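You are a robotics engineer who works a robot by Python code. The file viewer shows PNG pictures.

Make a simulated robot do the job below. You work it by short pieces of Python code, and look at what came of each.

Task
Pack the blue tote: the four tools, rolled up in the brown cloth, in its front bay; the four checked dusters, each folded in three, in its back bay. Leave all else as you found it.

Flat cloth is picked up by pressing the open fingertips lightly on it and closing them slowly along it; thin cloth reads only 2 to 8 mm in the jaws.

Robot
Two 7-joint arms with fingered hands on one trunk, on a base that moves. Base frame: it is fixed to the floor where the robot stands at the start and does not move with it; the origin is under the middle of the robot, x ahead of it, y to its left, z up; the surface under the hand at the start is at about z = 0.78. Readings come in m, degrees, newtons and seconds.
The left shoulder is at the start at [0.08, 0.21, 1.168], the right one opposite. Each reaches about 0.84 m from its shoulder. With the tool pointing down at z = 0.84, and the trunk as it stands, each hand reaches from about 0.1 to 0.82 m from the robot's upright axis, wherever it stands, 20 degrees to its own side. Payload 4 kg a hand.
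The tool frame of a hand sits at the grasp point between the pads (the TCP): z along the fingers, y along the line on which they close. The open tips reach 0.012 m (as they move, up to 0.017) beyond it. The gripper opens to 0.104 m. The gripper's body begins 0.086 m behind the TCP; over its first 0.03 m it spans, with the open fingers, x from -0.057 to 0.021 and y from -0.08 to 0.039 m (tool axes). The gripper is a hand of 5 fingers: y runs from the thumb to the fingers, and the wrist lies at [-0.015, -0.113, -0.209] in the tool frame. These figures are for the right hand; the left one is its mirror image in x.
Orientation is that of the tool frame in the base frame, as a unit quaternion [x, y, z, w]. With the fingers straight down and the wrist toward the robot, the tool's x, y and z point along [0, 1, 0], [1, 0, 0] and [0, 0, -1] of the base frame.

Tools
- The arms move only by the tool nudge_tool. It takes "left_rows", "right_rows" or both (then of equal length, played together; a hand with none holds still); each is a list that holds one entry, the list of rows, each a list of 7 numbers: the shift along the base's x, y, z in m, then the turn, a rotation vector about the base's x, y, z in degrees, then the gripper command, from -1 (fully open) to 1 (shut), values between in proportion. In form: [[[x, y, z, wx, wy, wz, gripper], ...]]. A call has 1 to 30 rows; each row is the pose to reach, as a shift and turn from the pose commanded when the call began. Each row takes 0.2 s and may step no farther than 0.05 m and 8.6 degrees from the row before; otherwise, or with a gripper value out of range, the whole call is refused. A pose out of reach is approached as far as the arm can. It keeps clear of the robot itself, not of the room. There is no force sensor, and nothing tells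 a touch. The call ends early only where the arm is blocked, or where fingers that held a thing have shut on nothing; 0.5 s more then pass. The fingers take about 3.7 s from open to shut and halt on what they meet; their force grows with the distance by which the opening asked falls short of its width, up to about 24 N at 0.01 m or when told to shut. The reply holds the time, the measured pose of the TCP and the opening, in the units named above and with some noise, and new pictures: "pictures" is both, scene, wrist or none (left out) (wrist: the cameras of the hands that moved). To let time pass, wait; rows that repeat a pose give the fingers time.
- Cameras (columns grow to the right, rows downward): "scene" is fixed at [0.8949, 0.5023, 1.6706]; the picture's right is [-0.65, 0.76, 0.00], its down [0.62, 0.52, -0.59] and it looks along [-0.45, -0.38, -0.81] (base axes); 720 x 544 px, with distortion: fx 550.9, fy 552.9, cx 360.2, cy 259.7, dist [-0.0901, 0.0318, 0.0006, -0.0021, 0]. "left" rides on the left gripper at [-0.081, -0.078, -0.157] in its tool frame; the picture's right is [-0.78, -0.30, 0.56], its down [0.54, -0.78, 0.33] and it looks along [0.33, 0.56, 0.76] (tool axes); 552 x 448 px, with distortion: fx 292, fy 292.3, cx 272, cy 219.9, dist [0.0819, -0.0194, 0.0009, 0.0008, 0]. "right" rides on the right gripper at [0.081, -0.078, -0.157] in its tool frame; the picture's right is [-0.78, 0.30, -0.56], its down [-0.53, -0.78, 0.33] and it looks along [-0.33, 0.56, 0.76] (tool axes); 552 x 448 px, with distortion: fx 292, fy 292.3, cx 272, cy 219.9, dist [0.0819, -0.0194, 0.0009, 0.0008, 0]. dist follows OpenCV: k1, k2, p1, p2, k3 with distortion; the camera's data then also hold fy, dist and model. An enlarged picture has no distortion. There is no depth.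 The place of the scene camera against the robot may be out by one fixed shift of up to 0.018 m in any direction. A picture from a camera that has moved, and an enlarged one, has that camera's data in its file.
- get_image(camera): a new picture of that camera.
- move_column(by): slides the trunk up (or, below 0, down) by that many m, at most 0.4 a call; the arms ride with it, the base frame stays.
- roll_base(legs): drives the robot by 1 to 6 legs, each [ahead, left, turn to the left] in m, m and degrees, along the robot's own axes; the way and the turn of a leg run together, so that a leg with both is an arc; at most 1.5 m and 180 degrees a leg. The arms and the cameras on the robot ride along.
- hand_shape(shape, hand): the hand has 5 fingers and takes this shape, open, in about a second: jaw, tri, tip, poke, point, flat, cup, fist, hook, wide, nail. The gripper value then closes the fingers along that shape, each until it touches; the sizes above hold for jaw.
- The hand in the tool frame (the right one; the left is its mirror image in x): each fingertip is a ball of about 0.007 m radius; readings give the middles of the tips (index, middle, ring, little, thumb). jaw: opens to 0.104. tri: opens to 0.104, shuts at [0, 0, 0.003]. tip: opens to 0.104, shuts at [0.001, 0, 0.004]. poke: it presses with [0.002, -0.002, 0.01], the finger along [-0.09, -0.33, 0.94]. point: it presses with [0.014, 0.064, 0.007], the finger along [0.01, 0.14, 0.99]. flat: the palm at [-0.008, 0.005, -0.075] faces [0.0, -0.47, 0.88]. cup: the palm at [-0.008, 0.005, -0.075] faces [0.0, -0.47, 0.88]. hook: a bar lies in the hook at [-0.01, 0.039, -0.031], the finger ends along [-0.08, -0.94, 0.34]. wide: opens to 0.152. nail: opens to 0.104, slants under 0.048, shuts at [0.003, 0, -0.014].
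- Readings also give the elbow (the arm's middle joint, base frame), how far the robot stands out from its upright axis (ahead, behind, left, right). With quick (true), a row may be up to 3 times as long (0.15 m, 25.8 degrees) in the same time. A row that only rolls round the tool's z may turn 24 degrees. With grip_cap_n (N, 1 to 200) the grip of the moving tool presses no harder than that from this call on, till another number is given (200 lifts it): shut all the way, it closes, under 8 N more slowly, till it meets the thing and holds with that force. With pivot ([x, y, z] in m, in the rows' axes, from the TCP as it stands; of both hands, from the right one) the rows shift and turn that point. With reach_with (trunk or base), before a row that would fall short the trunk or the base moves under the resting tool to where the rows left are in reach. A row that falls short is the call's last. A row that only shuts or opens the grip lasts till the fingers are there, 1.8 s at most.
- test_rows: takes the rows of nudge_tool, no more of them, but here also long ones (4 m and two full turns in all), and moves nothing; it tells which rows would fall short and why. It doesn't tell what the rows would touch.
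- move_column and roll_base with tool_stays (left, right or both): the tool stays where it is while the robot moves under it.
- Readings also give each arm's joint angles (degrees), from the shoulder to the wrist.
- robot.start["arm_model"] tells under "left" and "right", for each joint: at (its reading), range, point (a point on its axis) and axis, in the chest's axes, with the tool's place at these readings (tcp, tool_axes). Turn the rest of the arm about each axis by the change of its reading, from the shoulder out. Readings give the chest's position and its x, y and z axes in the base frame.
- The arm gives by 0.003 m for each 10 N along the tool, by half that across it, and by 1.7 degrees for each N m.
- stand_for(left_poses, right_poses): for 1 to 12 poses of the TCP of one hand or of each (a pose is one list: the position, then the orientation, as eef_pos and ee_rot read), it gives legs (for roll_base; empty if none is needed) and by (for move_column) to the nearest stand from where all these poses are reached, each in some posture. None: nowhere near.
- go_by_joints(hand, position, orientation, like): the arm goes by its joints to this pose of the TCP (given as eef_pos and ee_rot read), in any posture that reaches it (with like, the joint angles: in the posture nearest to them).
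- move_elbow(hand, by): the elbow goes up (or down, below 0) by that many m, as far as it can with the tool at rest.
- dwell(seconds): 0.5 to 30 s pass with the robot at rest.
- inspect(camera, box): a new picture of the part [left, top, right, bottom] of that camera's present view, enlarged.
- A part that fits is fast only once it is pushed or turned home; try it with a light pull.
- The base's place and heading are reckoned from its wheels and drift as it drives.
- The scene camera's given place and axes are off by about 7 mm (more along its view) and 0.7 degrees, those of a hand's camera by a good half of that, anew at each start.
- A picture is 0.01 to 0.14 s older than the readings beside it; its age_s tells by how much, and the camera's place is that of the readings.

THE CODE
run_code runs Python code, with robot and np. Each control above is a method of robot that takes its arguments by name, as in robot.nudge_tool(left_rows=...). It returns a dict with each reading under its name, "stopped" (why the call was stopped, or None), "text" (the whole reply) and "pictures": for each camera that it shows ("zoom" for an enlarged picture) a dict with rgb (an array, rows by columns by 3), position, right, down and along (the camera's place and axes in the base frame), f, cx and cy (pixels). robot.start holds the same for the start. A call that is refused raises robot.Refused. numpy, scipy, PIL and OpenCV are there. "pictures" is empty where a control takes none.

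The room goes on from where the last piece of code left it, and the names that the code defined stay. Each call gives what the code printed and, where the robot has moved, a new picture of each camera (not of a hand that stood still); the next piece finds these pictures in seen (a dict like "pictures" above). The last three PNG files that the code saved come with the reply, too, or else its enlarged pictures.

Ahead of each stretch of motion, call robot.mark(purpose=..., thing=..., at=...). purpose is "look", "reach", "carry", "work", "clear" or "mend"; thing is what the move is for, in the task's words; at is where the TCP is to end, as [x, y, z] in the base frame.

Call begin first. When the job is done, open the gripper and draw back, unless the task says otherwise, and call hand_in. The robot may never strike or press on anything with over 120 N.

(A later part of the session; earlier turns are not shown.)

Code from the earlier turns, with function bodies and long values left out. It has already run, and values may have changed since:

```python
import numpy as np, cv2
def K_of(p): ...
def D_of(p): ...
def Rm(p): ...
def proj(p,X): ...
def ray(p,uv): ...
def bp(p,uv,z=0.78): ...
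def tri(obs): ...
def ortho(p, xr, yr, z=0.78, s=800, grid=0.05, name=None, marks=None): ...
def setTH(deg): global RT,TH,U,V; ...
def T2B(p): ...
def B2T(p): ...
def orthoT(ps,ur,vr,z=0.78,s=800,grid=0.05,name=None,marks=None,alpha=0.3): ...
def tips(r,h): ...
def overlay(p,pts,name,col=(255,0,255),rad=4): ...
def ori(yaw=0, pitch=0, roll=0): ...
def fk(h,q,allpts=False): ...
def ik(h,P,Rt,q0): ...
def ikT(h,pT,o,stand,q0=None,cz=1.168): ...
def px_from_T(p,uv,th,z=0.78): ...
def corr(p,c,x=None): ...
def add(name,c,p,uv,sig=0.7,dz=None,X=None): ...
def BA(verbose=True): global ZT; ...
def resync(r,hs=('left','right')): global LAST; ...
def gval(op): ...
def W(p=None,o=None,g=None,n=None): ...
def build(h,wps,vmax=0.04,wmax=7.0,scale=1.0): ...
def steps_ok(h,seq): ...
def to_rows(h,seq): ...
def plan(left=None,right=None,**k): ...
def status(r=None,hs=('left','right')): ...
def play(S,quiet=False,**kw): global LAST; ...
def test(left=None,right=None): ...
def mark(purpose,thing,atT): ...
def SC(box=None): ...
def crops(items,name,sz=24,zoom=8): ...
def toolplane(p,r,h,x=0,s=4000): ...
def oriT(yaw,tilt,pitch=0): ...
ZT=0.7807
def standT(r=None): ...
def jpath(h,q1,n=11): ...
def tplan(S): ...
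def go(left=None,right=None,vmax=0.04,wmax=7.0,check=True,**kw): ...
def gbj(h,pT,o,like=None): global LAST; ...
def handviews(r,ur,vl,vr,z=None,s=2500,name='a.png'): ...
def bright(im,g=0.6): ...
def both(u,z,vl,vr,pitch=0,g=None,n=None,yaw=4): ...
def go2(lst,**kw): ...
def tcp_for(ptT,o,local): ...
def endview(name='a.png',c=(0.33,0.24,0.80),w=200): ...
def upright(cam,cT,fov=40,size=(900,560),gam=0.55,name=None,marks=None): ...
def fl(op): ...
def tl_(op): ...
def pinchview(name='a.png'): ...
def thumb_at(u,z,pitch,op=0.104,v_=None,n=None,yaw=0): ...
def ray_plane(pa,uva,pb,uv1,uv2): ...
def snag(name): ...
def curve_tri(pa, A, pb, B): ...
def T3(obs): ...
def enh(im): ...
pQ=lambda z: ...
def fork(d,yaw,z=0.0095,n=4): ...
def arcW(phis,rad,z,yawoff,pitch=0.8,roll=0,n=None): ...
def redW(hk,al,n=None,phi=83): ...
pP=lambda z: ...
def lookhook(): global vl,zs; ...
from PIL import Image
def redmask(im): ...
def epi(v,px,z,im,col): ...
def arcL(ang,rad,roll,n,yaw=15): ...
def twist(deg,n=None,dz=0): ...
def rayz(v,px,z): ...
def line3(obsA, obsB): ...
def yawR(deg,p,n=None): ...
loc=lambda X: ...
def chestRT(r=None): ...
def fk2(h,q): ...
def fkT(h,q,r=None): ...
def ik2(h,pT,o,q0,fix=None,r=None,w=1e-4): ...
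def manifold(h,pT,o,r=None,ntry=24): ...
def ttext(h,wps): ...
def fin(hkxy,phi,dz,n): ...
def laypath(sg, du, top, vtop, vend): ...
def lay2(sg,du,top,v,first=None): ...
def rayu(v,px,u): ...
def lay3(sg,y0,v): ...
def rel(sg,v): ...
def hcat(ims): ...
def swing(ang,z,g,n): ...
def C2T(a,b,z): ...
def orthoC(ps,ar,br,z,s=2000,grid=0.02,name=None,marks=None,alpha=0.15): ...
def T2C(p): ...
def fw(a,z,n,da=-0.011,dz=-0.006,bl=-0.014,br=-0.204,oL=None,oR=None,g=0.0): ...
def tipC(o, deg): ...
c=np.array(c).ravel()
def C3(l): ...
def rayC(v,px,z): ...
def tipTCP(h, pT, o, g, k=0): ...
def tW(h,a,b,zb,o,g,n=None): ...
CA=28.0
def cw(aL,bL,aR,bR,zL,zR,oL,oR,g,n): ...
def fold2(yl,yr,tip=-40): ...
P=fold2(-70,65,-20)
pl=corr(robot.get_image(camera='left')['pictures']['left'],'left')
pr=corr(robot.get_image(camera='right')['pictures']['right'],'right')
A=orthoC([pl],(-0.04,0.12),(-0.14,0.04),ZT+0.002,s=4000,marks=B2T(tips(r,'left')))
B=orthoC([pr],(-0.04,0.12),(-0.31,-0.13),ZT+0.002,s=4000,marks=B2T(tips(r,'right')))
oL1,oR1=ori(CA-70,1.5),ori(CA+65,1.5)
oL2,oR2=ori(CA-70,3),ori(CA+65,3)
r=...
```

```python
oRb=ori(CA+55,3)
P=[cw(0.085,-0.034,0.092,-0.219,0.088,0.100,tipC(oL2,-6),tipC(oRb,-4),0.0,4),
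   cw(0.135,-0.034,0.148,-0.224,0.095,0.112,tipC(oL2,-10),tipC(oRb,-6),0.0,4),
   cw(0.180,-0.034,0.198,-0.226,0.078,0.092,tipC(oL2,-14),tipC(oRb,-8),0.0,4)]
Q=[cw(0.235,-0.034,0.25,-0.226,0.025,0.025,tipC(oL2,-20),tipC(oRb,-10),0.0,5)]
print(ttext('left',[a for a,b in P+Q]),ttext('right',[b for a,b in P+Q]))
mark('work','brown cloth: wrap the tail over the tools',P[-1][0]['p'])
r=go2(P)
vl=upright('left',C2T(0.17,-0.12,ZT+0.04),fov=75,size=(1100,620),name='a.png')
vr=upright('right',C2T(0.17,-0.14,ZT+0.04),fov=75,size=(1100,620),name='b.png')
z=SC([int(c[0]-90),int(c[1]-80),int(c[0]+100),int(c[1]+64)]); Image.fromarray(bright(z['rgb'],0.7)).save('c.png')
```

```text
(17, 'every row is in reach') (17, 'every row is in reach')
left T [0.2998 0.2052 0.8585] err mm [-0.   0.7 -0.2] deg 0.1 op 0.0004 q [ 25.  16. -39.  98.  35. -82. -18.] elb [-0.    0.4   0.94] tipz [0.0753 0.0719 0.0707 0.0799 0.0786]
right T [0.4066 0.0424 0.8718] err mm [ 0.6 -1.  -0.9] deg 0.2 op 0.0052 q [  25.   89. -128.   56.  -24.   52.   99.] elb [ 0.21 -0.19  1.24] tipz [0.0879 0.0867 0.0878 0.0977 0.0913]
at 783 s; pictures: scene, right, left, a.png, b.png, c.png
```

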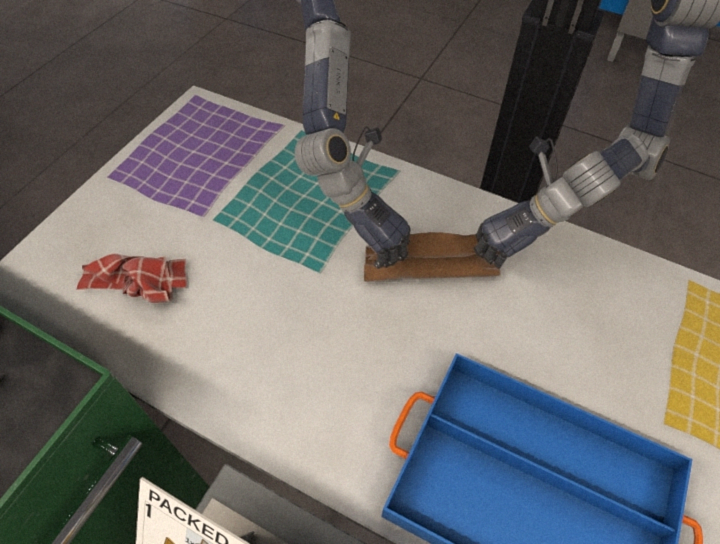

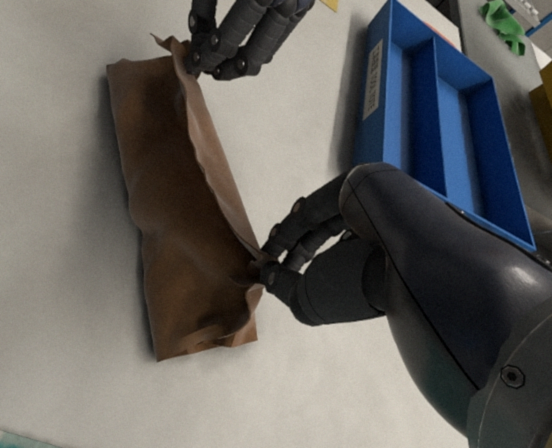

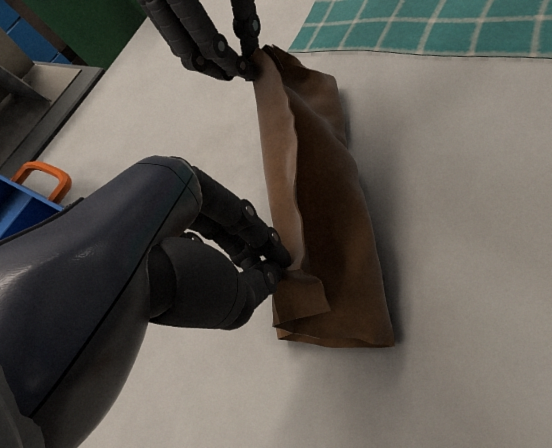

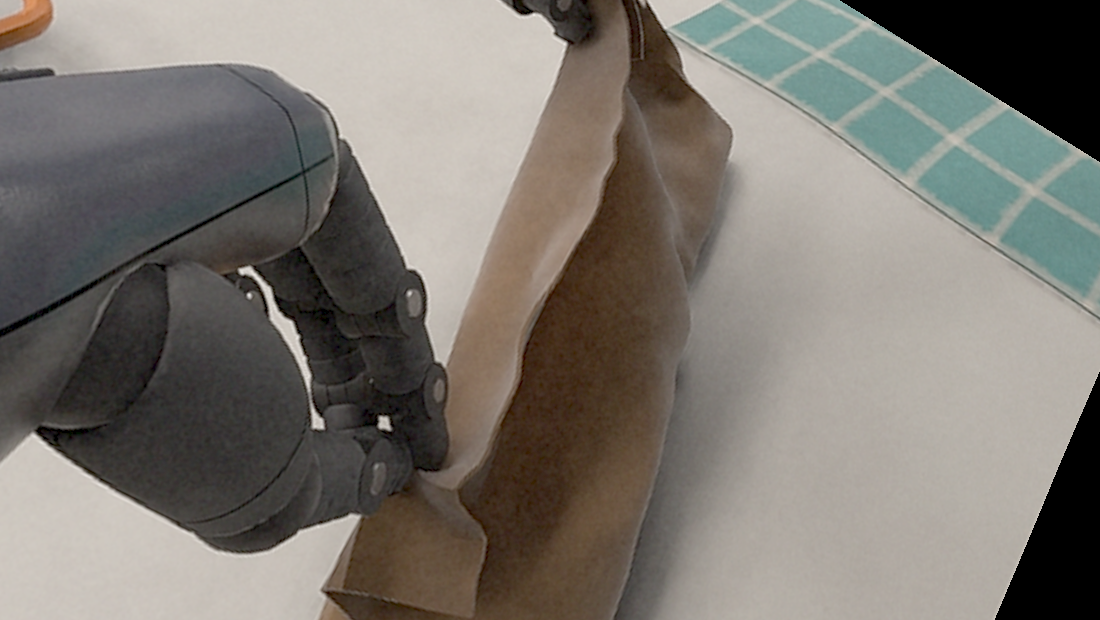

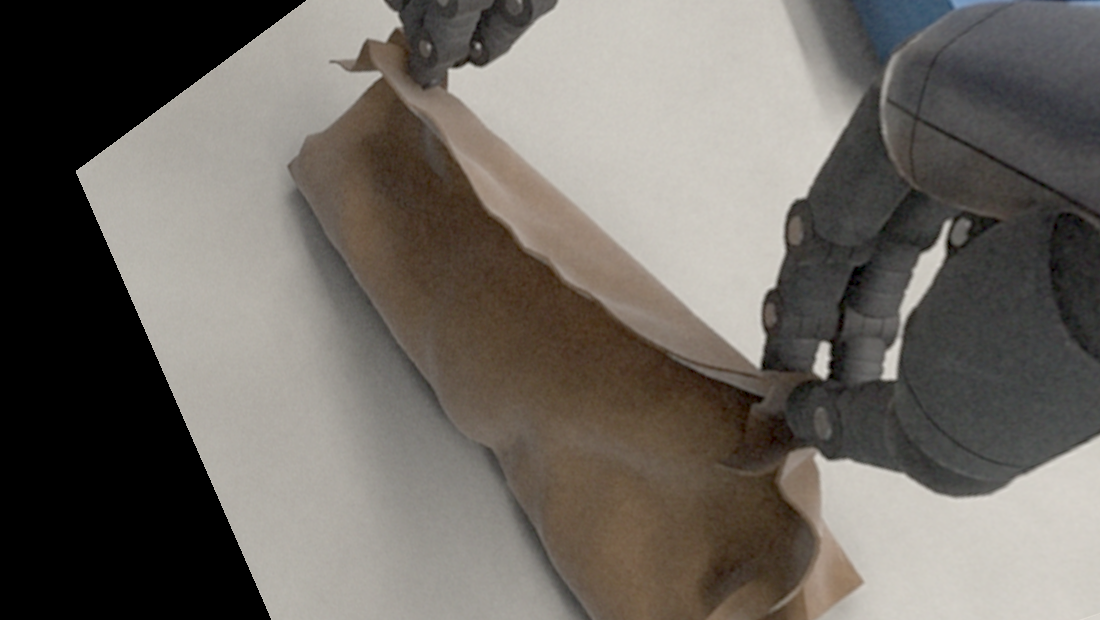

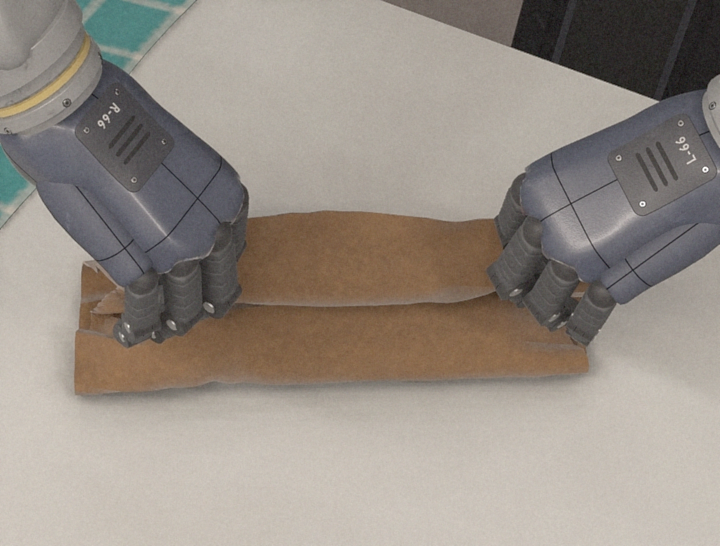

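```python
P=[cw(0.205,-0.034,0.225,-0.227,0.064,0.074,tipC(oL2,-17),tipC(oRb,-9),0.0,3),
   cw(0.225,-0.034,0.245,-0.227,0.048,0.054,tipC(oL2,-20),tipC(oRb,-10),0.0,3)]
mark('work','brown cloth: wrap the tail over the tools',P[-1][0]['p'])
r=go2(P)
vl=upright('left',C2T(0.18,-0.10,ZT+0.03),fov=75,size=(1100,620),name='a.png')
vr=upright('right',C2T(0.18,-0.16,ZT+0.03),fov=75,size=(1100,620),name='b.png')
z=SC([int(c[0]-90),int(c[1]-80),int(c[0]+100),int(c[1]+64)]); Image.fromarray(bright(z['rgb'],0.7)).save('c.png')
```

```text
left T [0.3397 0.2262 0.8288] err mm [0.1 0.6 0.1] deg 0.3 op 0.0004 q [ 25.  24. -38.  82.  45. -78. -23.] elb [0.03 0.42 0.96] tipz [0.0462 0.0411 0.0382 0.0456 0.0487]
right T [0.4486 0.064  0.8342] err mm [ 0.7 -0.6 -0.5] deg 0.2 op 0.0052 q [  12.   79. -127.   31.  -23.   62.   96.] elb [ 0.23 -0.13  1.19] tipz [0.0503 0.0487 0.0494 0.0588 0.0538]
at 785 s; pictures: scene, right, left, a.png, b.png, c.png
```

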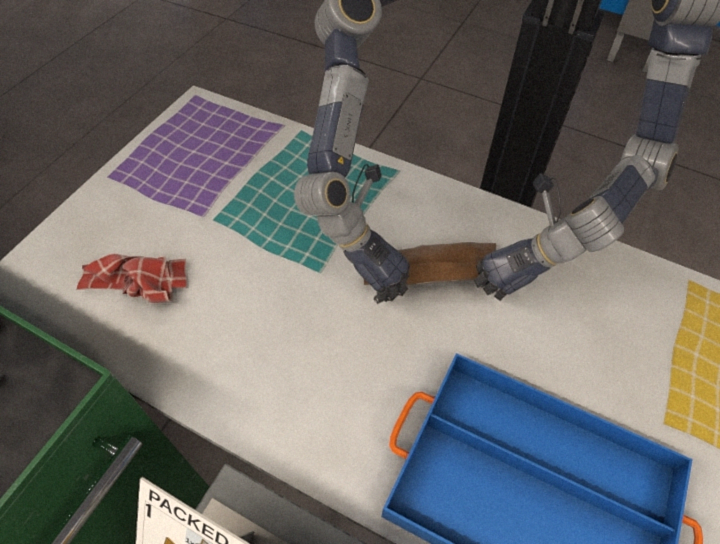

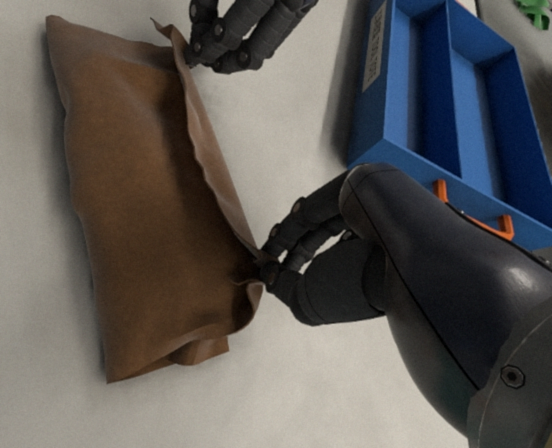

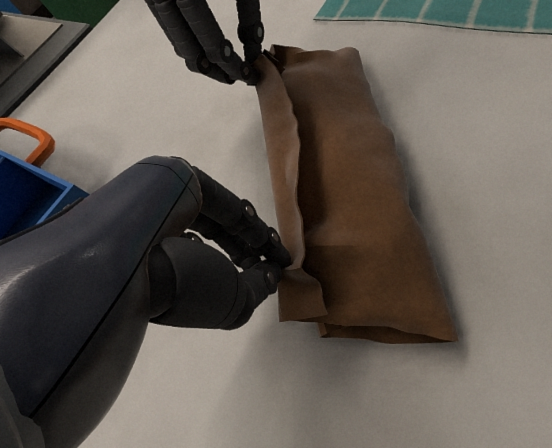

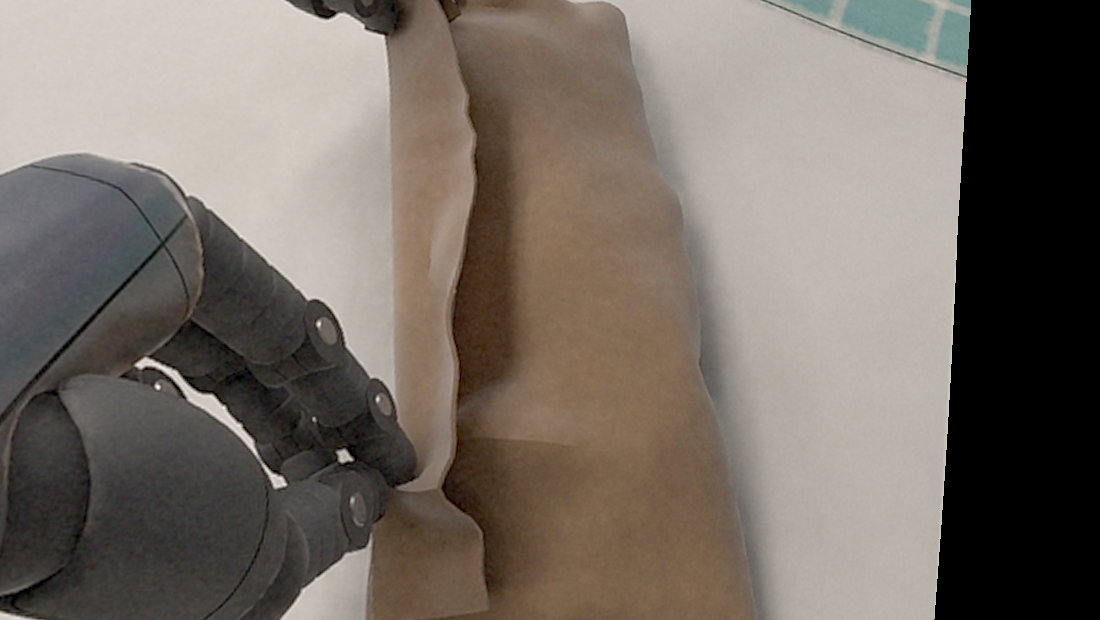

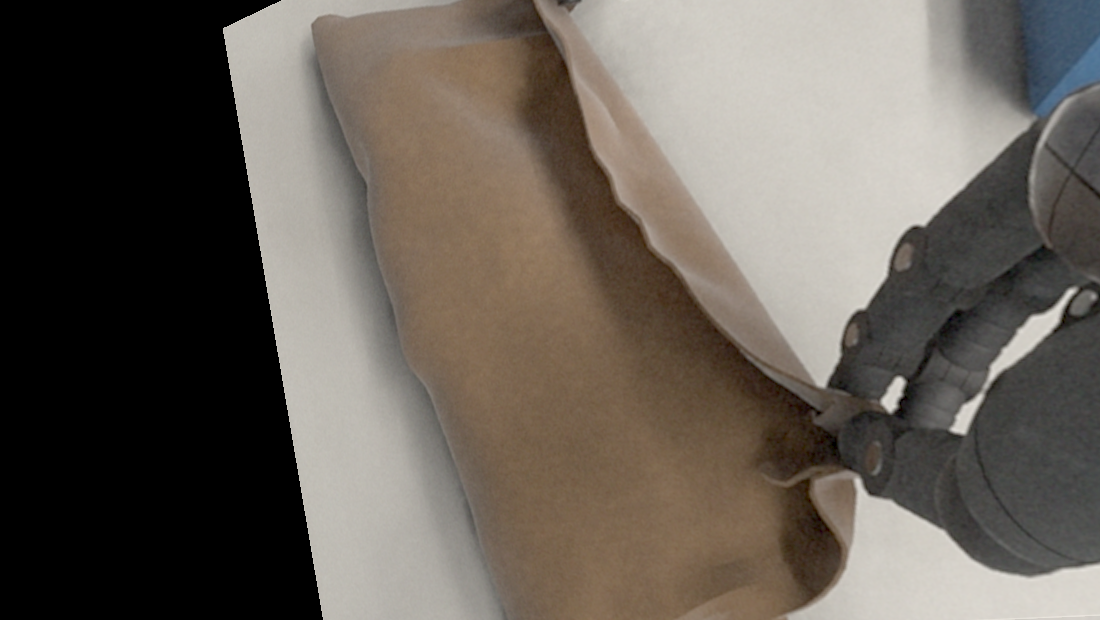

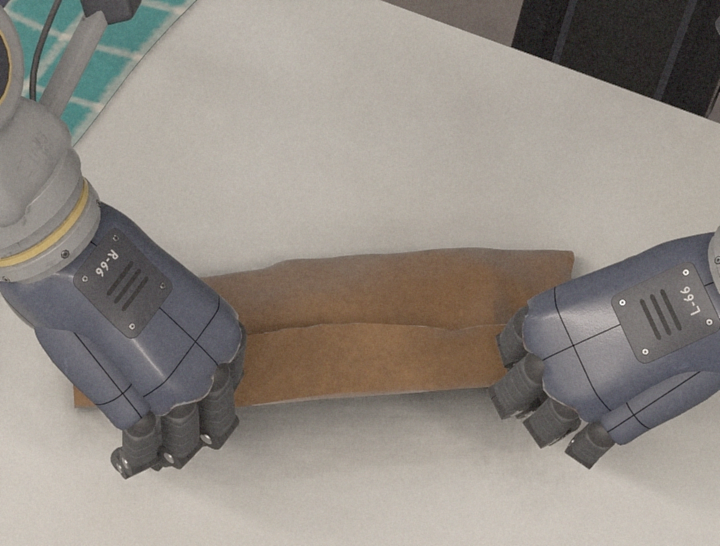

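```python
pl=corr(robot.get_image(camera='left')['pictures']['left'],'left'); pr=corr(robot.get_image(camera='right')['pictures']['right'],'right')
mk=np.vstack([B2T(tips(r,'left')),B2T(tips(r,'right'))])
A=orthoC([z],(0.08,0.30),(-0.30,0.04),ZT+0.02,s=2200,marks=mk)
B=orthoC([pl],(0.08,0.30),(-0.30,0.04),ZT+0.015,s=2200,marks=mk)
D=orthoC([pr],(0.08,0.30),(-0.30,0.04),ZT+0.015,s=2200,marks=mk)
Image.fromarray(np.vstack([np.hstack([A,np.zeros_like(A)]),np.hstack([B,D])])).save('a.png')
```

```text
at 785 s; pictures: a.png
```

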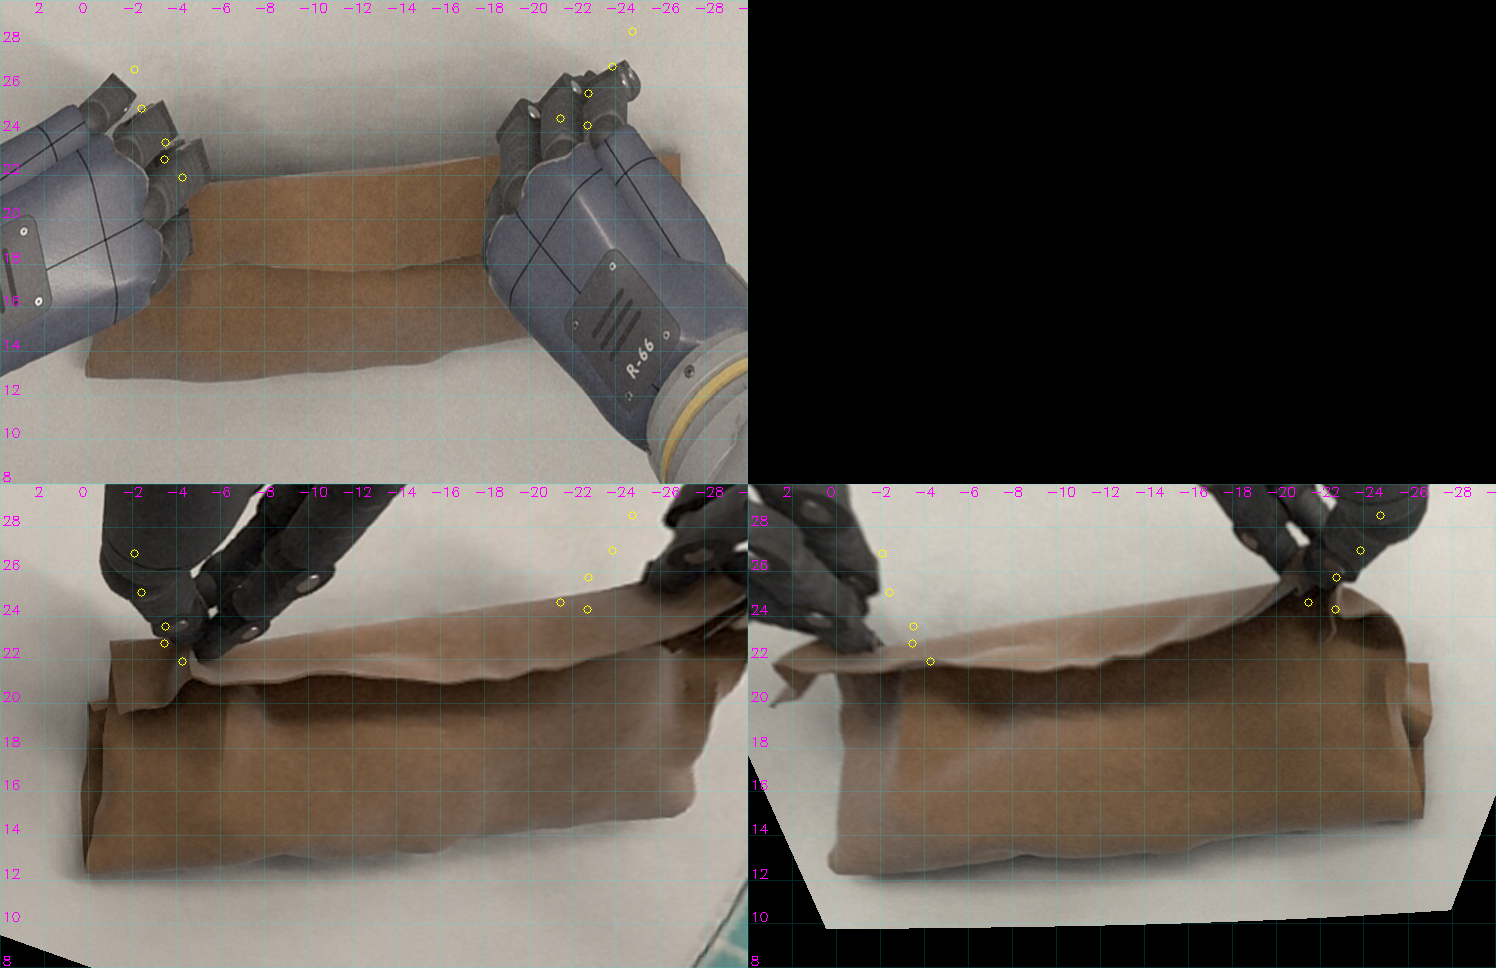

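```python
P=[cw(0.228,-0.034,0.248,-0.227,0.032,0.035,tipC(oL2,-15),tipC(oRb,-4),0.0,3),
   cw(0.226,-0.034,0.246,-0.227,0.018,0.018,tipC(oL2,-10),tipC(oRb,2),0.0,3)]
Q=[cw(0.228,-0.032,0.248,-0.229,0.019,0.019,tipC(oL2,-8),tipC(oRb,4),0.028,4),
   cw(0.244,-0.028,0.264,-0.233,0.026,0.026,tipC(oL2,0),tipC(oRb,10),0.03,3),
   cw(0.250,-0.024,0.268,-0.238,0.06,0.06,tipC(oL2,5),tipC(oRb,14),0.034,3)]
print(ttext('left',[a for a,b in P+Q]),ttext('right',[b for a,b in P+Q]))
mark('work','brown cloth: lay the tail down behind the roll',P[-1][0]['p'])
r=go2(P)
vl=upright('left',C2T(0.2,-0.10,ZT+0.02),fov=75,size=(1100,620),name='a.png')
vr=upright('right',C2T(0.21,-0.16,ZT+0.02),fov=75,size=(1100,620),name='b.png')
z=SC([int(c[0]-90),int(c[1]-70),int(c[0]+100),int(c[1]+74)]); Image.fromarray(bright(z['rgb'],0.7)).save('c.png')
```

```text
(16, 'every row is in reach') (16, 'every row is in reach')
left T [0.3404 0.2254 0.7989] err mm [-0.1 -0.7  0.2] deg 0.2 op 0.0004 q [ 26.  17. -40.  85.  36. -69. -28.] elb [0.   0.41 0.94] tipz [0.0163 0.013  0.0129 0.0234 0.0187]
right T [0.4498 0.0647 0.7982] err mm [ 1.  -0.4 -0.5] deg 0.1 op 0.0052 q [  19.   74. -123.   39.  -23.   48.   84.] elb [ 0.21 -0.17  1.17] tipz [0.0144 0.0153 0.0185 0.0309 0.0173]
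at 787 s; pictures: scene, right, left, a.png, b.png, c.png
```

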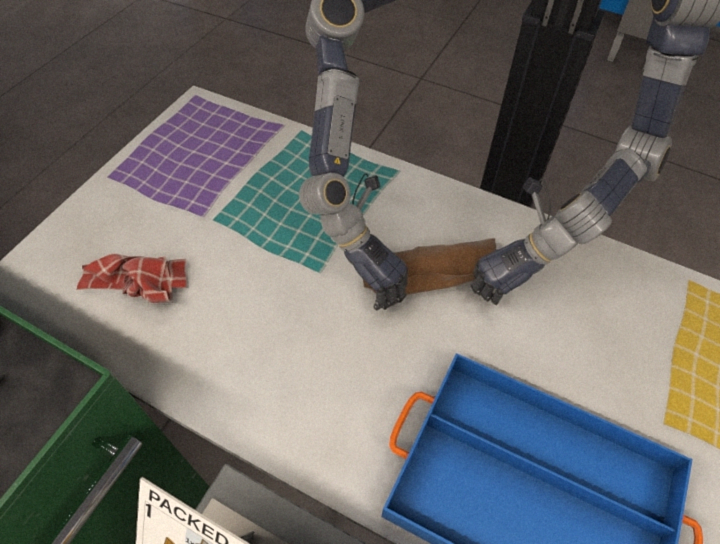

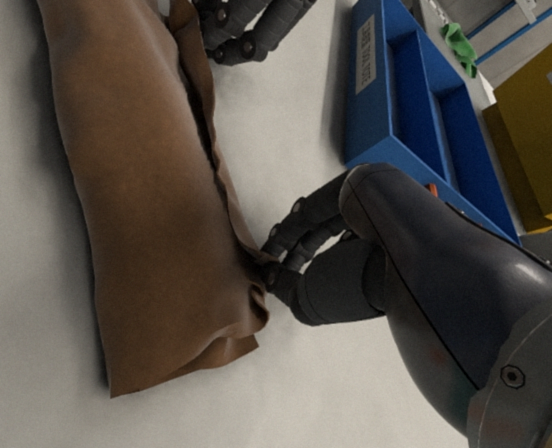

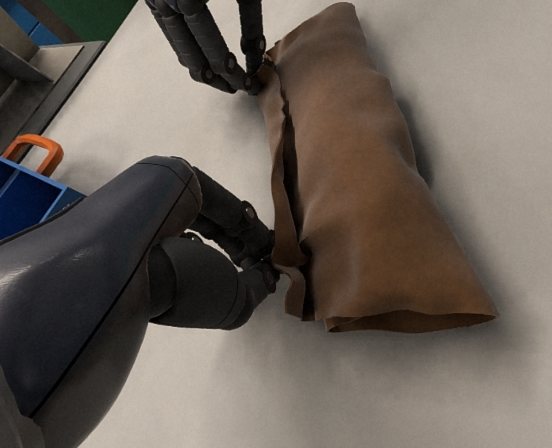

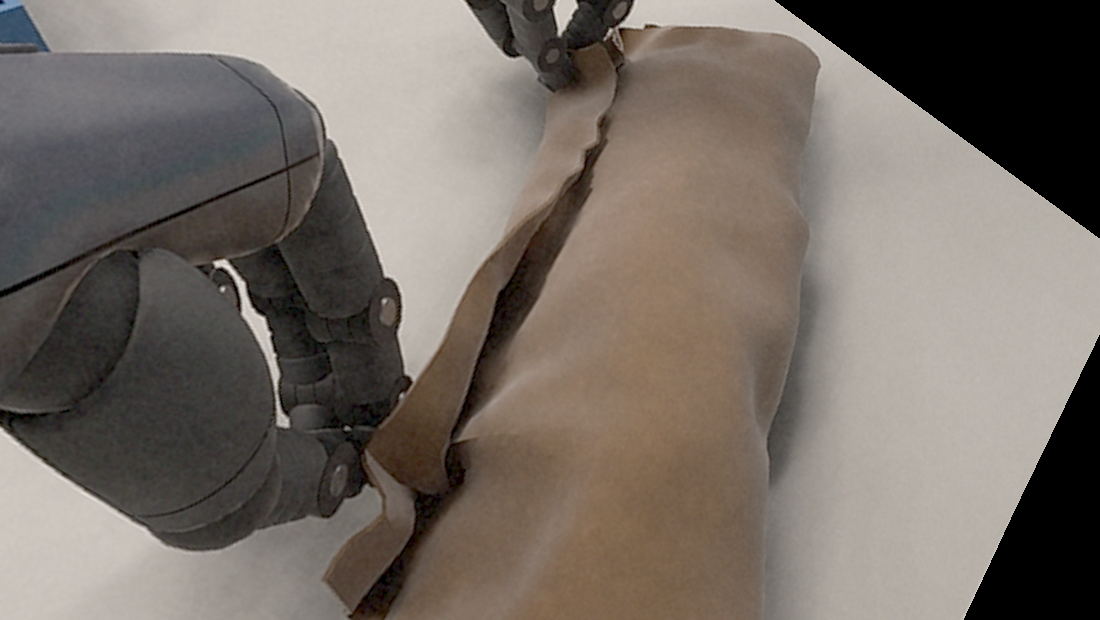

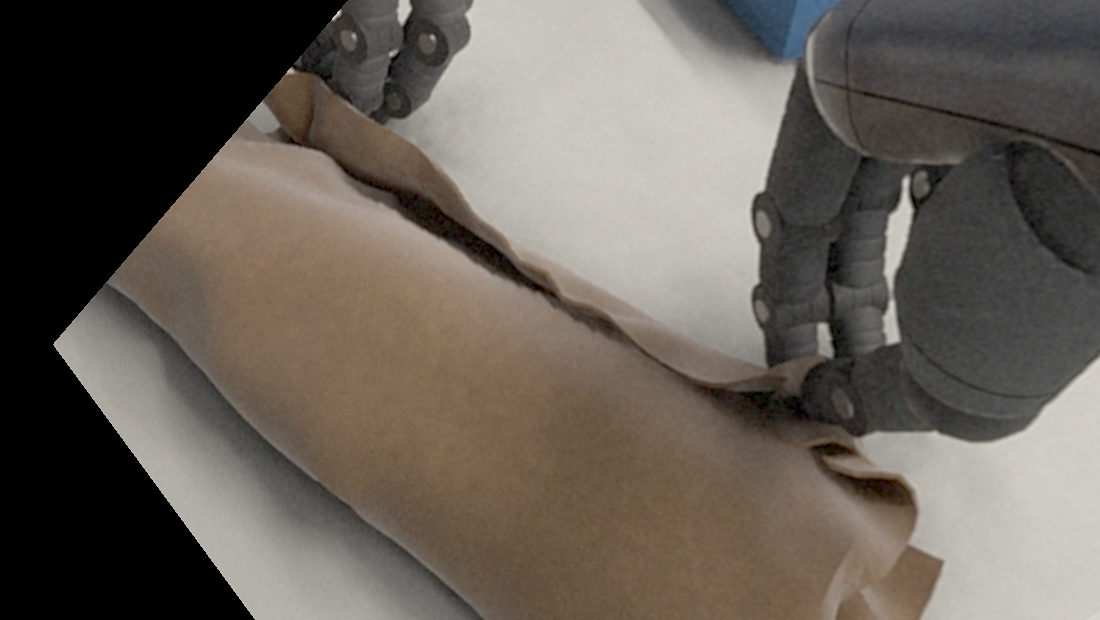

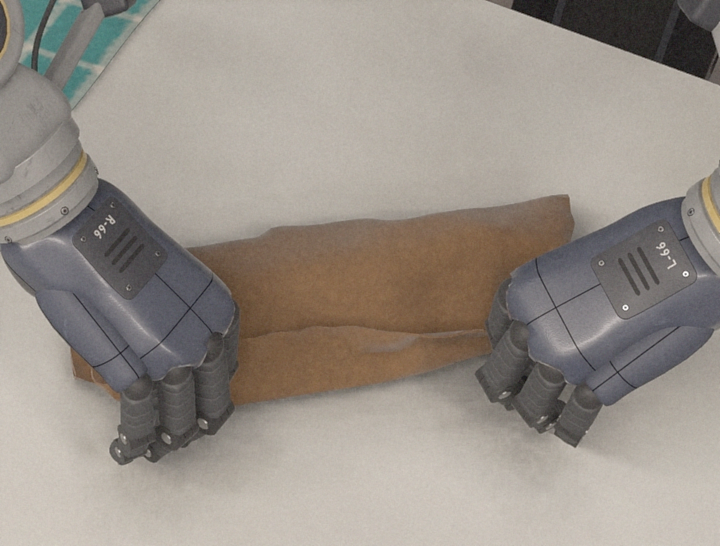

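```python
Q=[cw(0.238,-0.034,0.255,-0.227,0.015,0.015,tipC(oL2,-6),tipC(oRb,5),0.0,2),
   cw(0.240,-0.032,0.257,-0.229,0.016,0.016,tipC(oL2,-4),tipC(oRb,7),0.028,4),
   cw(0.252,-0.028,0.268,-0.233,0.024,0.024,tipC(oL2,2),tipC(oRb,12),0.03,3),
   cw(0.252,-0.020,0.268,-0.242,0.07,0.07,tipC(ori(CA-55,3),6),tipC(ori(CA+42,3),14),0.04,4)]
mark('clear','brown cloth: let go of the tail',Q[-1][0]['p'])
r=go2(Q)
vl=upright('left',C2T(0.2,-0.10,ZT+0.02),fov=75,size=(1100,620),name='a.png')
vr=upright('right',C2T(0.21,-0.16,ZT+0.02),fov=75,size=(1100,620),name='b.png')
z=SC([int(c[0]-90),int(c[1]-70),int(c[0]+100),int(c[1]+74)]); Image.fromarray(bright(z['rgb'],0.7)).save('c.png')
```

```text
left T [0.3566 0.2503 0.8515] err mm [-0.2 -0.4  0.8] deg 0.3 op 0.0392 q [ 25.   9. -40. 101.  10. -64. -13.] elb [-0.04  0.39  0.94] tipz [0.0692 0.0708 0.0761 0.0889 0.0651]
right T [0.4752 0.061  0.8504] err mm [-0.  -1.2 -0.3] deg 0.3 op 0.0389 q [  31.   78. -119.   58.  -21.   28.   84.] elb [ 0.19 -0.22  1.18] tipz [0.0709 0.0745 0.0803 0.0948 0.06  ]
at 790 s; pictures: scene, right, left, a.png, b.png, c.png
```

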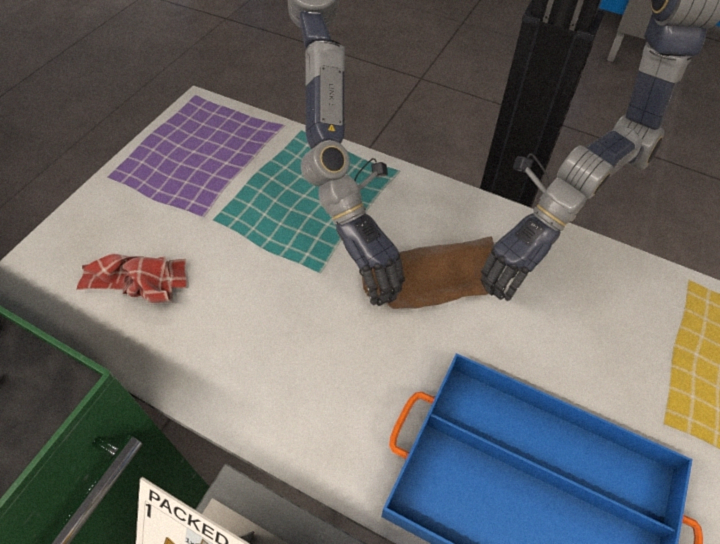

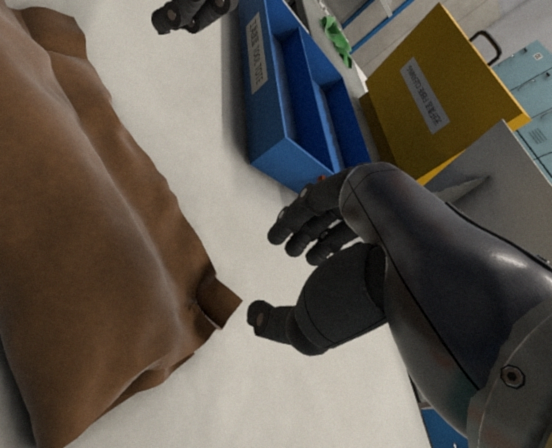

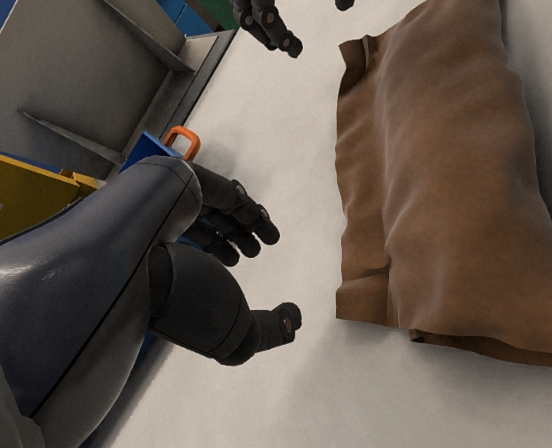

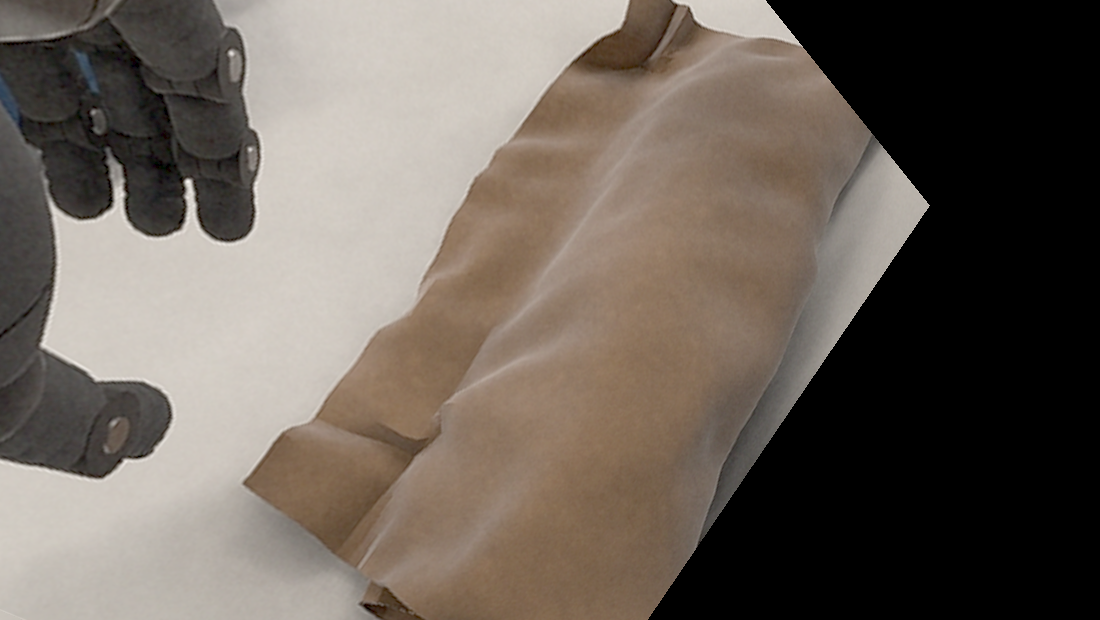

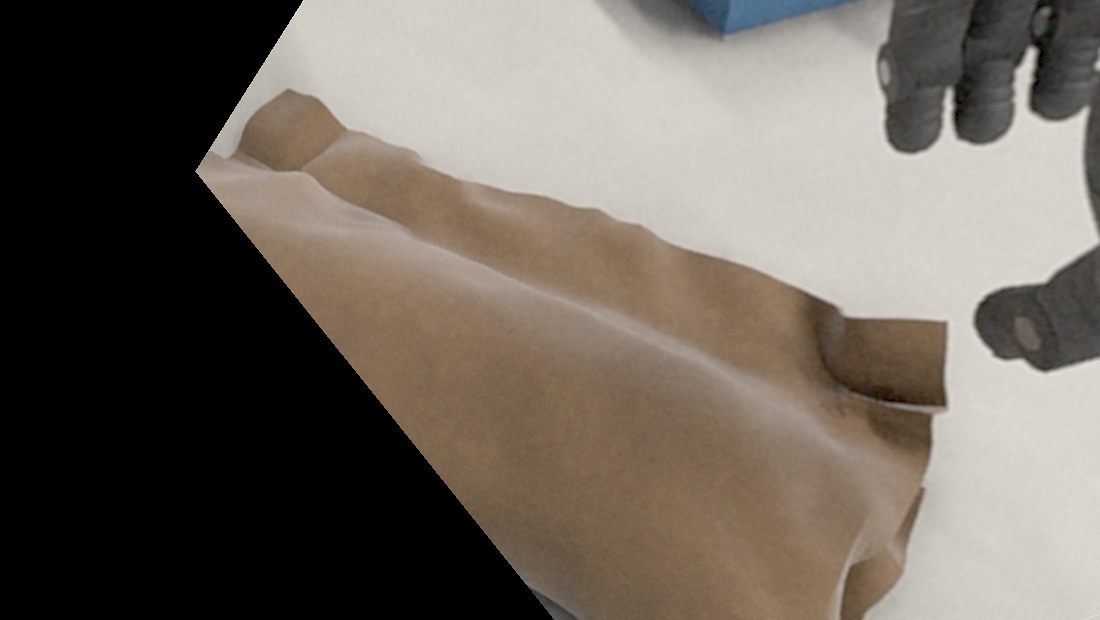

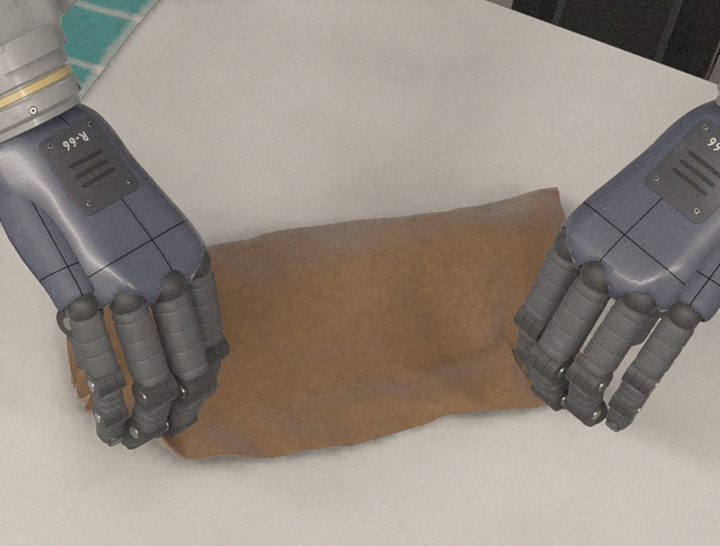

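```python
pl=corr(robot.get_image(camera='left')['pictures']['left'],'left'); pr=corr(robot.get_image(camera='right')['pictures']['right'],'right')
A=orthoC([z],(0.08,0.32),(-0.30,0.04),ZT+0.02,s=2200)
A2=orthoC([z],(0.08,0.32),(-0.30,0.04),ZT+0.004,s=2200)
B=orthoC([pl],(0.08,0.32),(-0.30,0.04),ZT+0.012,s=2200)
D=orthoC([pr],(0.08,0.32),(-0.30,0.04),ZT+0.012,s=2200)
Image.fromarray(np.vstack([np.hstack([A,A2]),np.hstack([B,D])])).save('a.png')
```

```text
at 790 s; pictures: a.png
```

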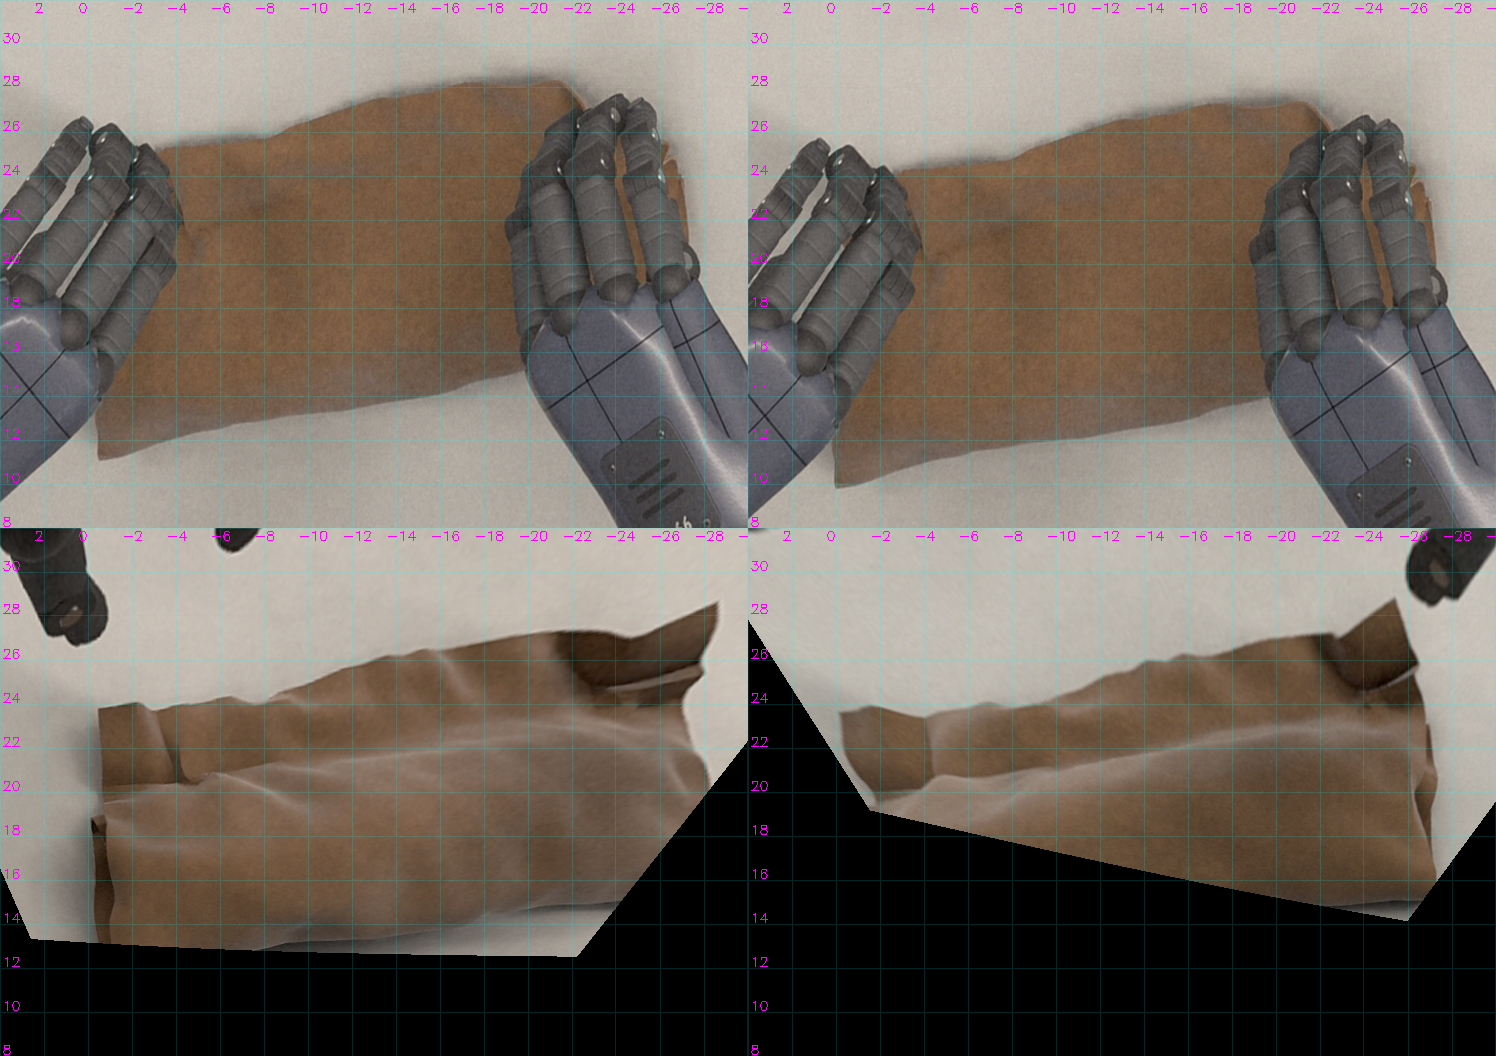

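```python
ctr=C2T(0.173,-0.137,0); CA=35.0; CO=ctr[:2].copy(); print(CO)
oG=ori(CA,1.5)
P=[cw(0.02,0.118,0.02,-0.118,0.075,0.075,ori(CA-20,3),ori(CA+16,3),0.08,6),cw(0.0,0.113,0.0,-0.113,0.058,0.058,oG,oG,0.104,4)]
Q=[cw(0.0,0.113,0.0,-0.113,0.012,0.012,oG,oG,0.104,4),cw(0.0,0.113,0.0,-0.113,0.15,0.15,oG,oG,0.104,6)]
print(ttext('left',[a for a,b in P+Q]),ttext('right',[b for a,b in P+Q]))
mark('reach','tool roll: its two ends',P[-1][0]['p'])
r=go2(P)
pl=corr(robot.get_image(camera='left')['pictures']['left'],'left'); pr=corr(robot.get_image(camera='right')['pictures']['right'],'right')
z=SC([int(c[0]-90),int(c[1]-70),int(c[0]+100),int(c[1]+74)])
mk=np.vstack([B2T(tips(r,'left')),B2T(tips(r,'right'))])
A=orthoC([z],(-0.1,0.12),(-0.17,0.17),ZT+0.012,s=2200,marks=mk)
B=orthoC([pl],(-0.1,0.12),(-0.17,0.17),ZT+0.010,s=2200,marks=mk)
D=orthoC([pr],(-0.1,0.12),(-0.17,0.17),ZT+0.010,s=2200,marks=mk)
Image.fromarray(np.vstack([np.hstack([A,0*A]),np.hstack([B,D])])).save('a.png')
```

```text
[0.3421 0.1103]
(20, 'every row is in reach') (20, 'every row is in reach')
left T [0.2777 0.2021 0.8393] err mm [ 0.4 -0.7  0.6] deg 0.3 op 0.0984 q [  -3.   15.  -48.   97.  -28. -102.   79.] elb [0.   0.38 0.94] tipz [0.0568 0.0567 0.0594 0.0785 0.0556]
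right T [0.4079 0.0169 0.8384] err mm [ 1.  -0.8 -0.3] deg 0.2 op 0.1025 q [  26.   98. -147.   84.   -5.   -6.  123.] elb [ 0.2  -0.19  1.29] tipz [0.0567 0.056  0.0588 0.0777 0.0533]
at 792 s; pictures: scene, right, left, a.png
```

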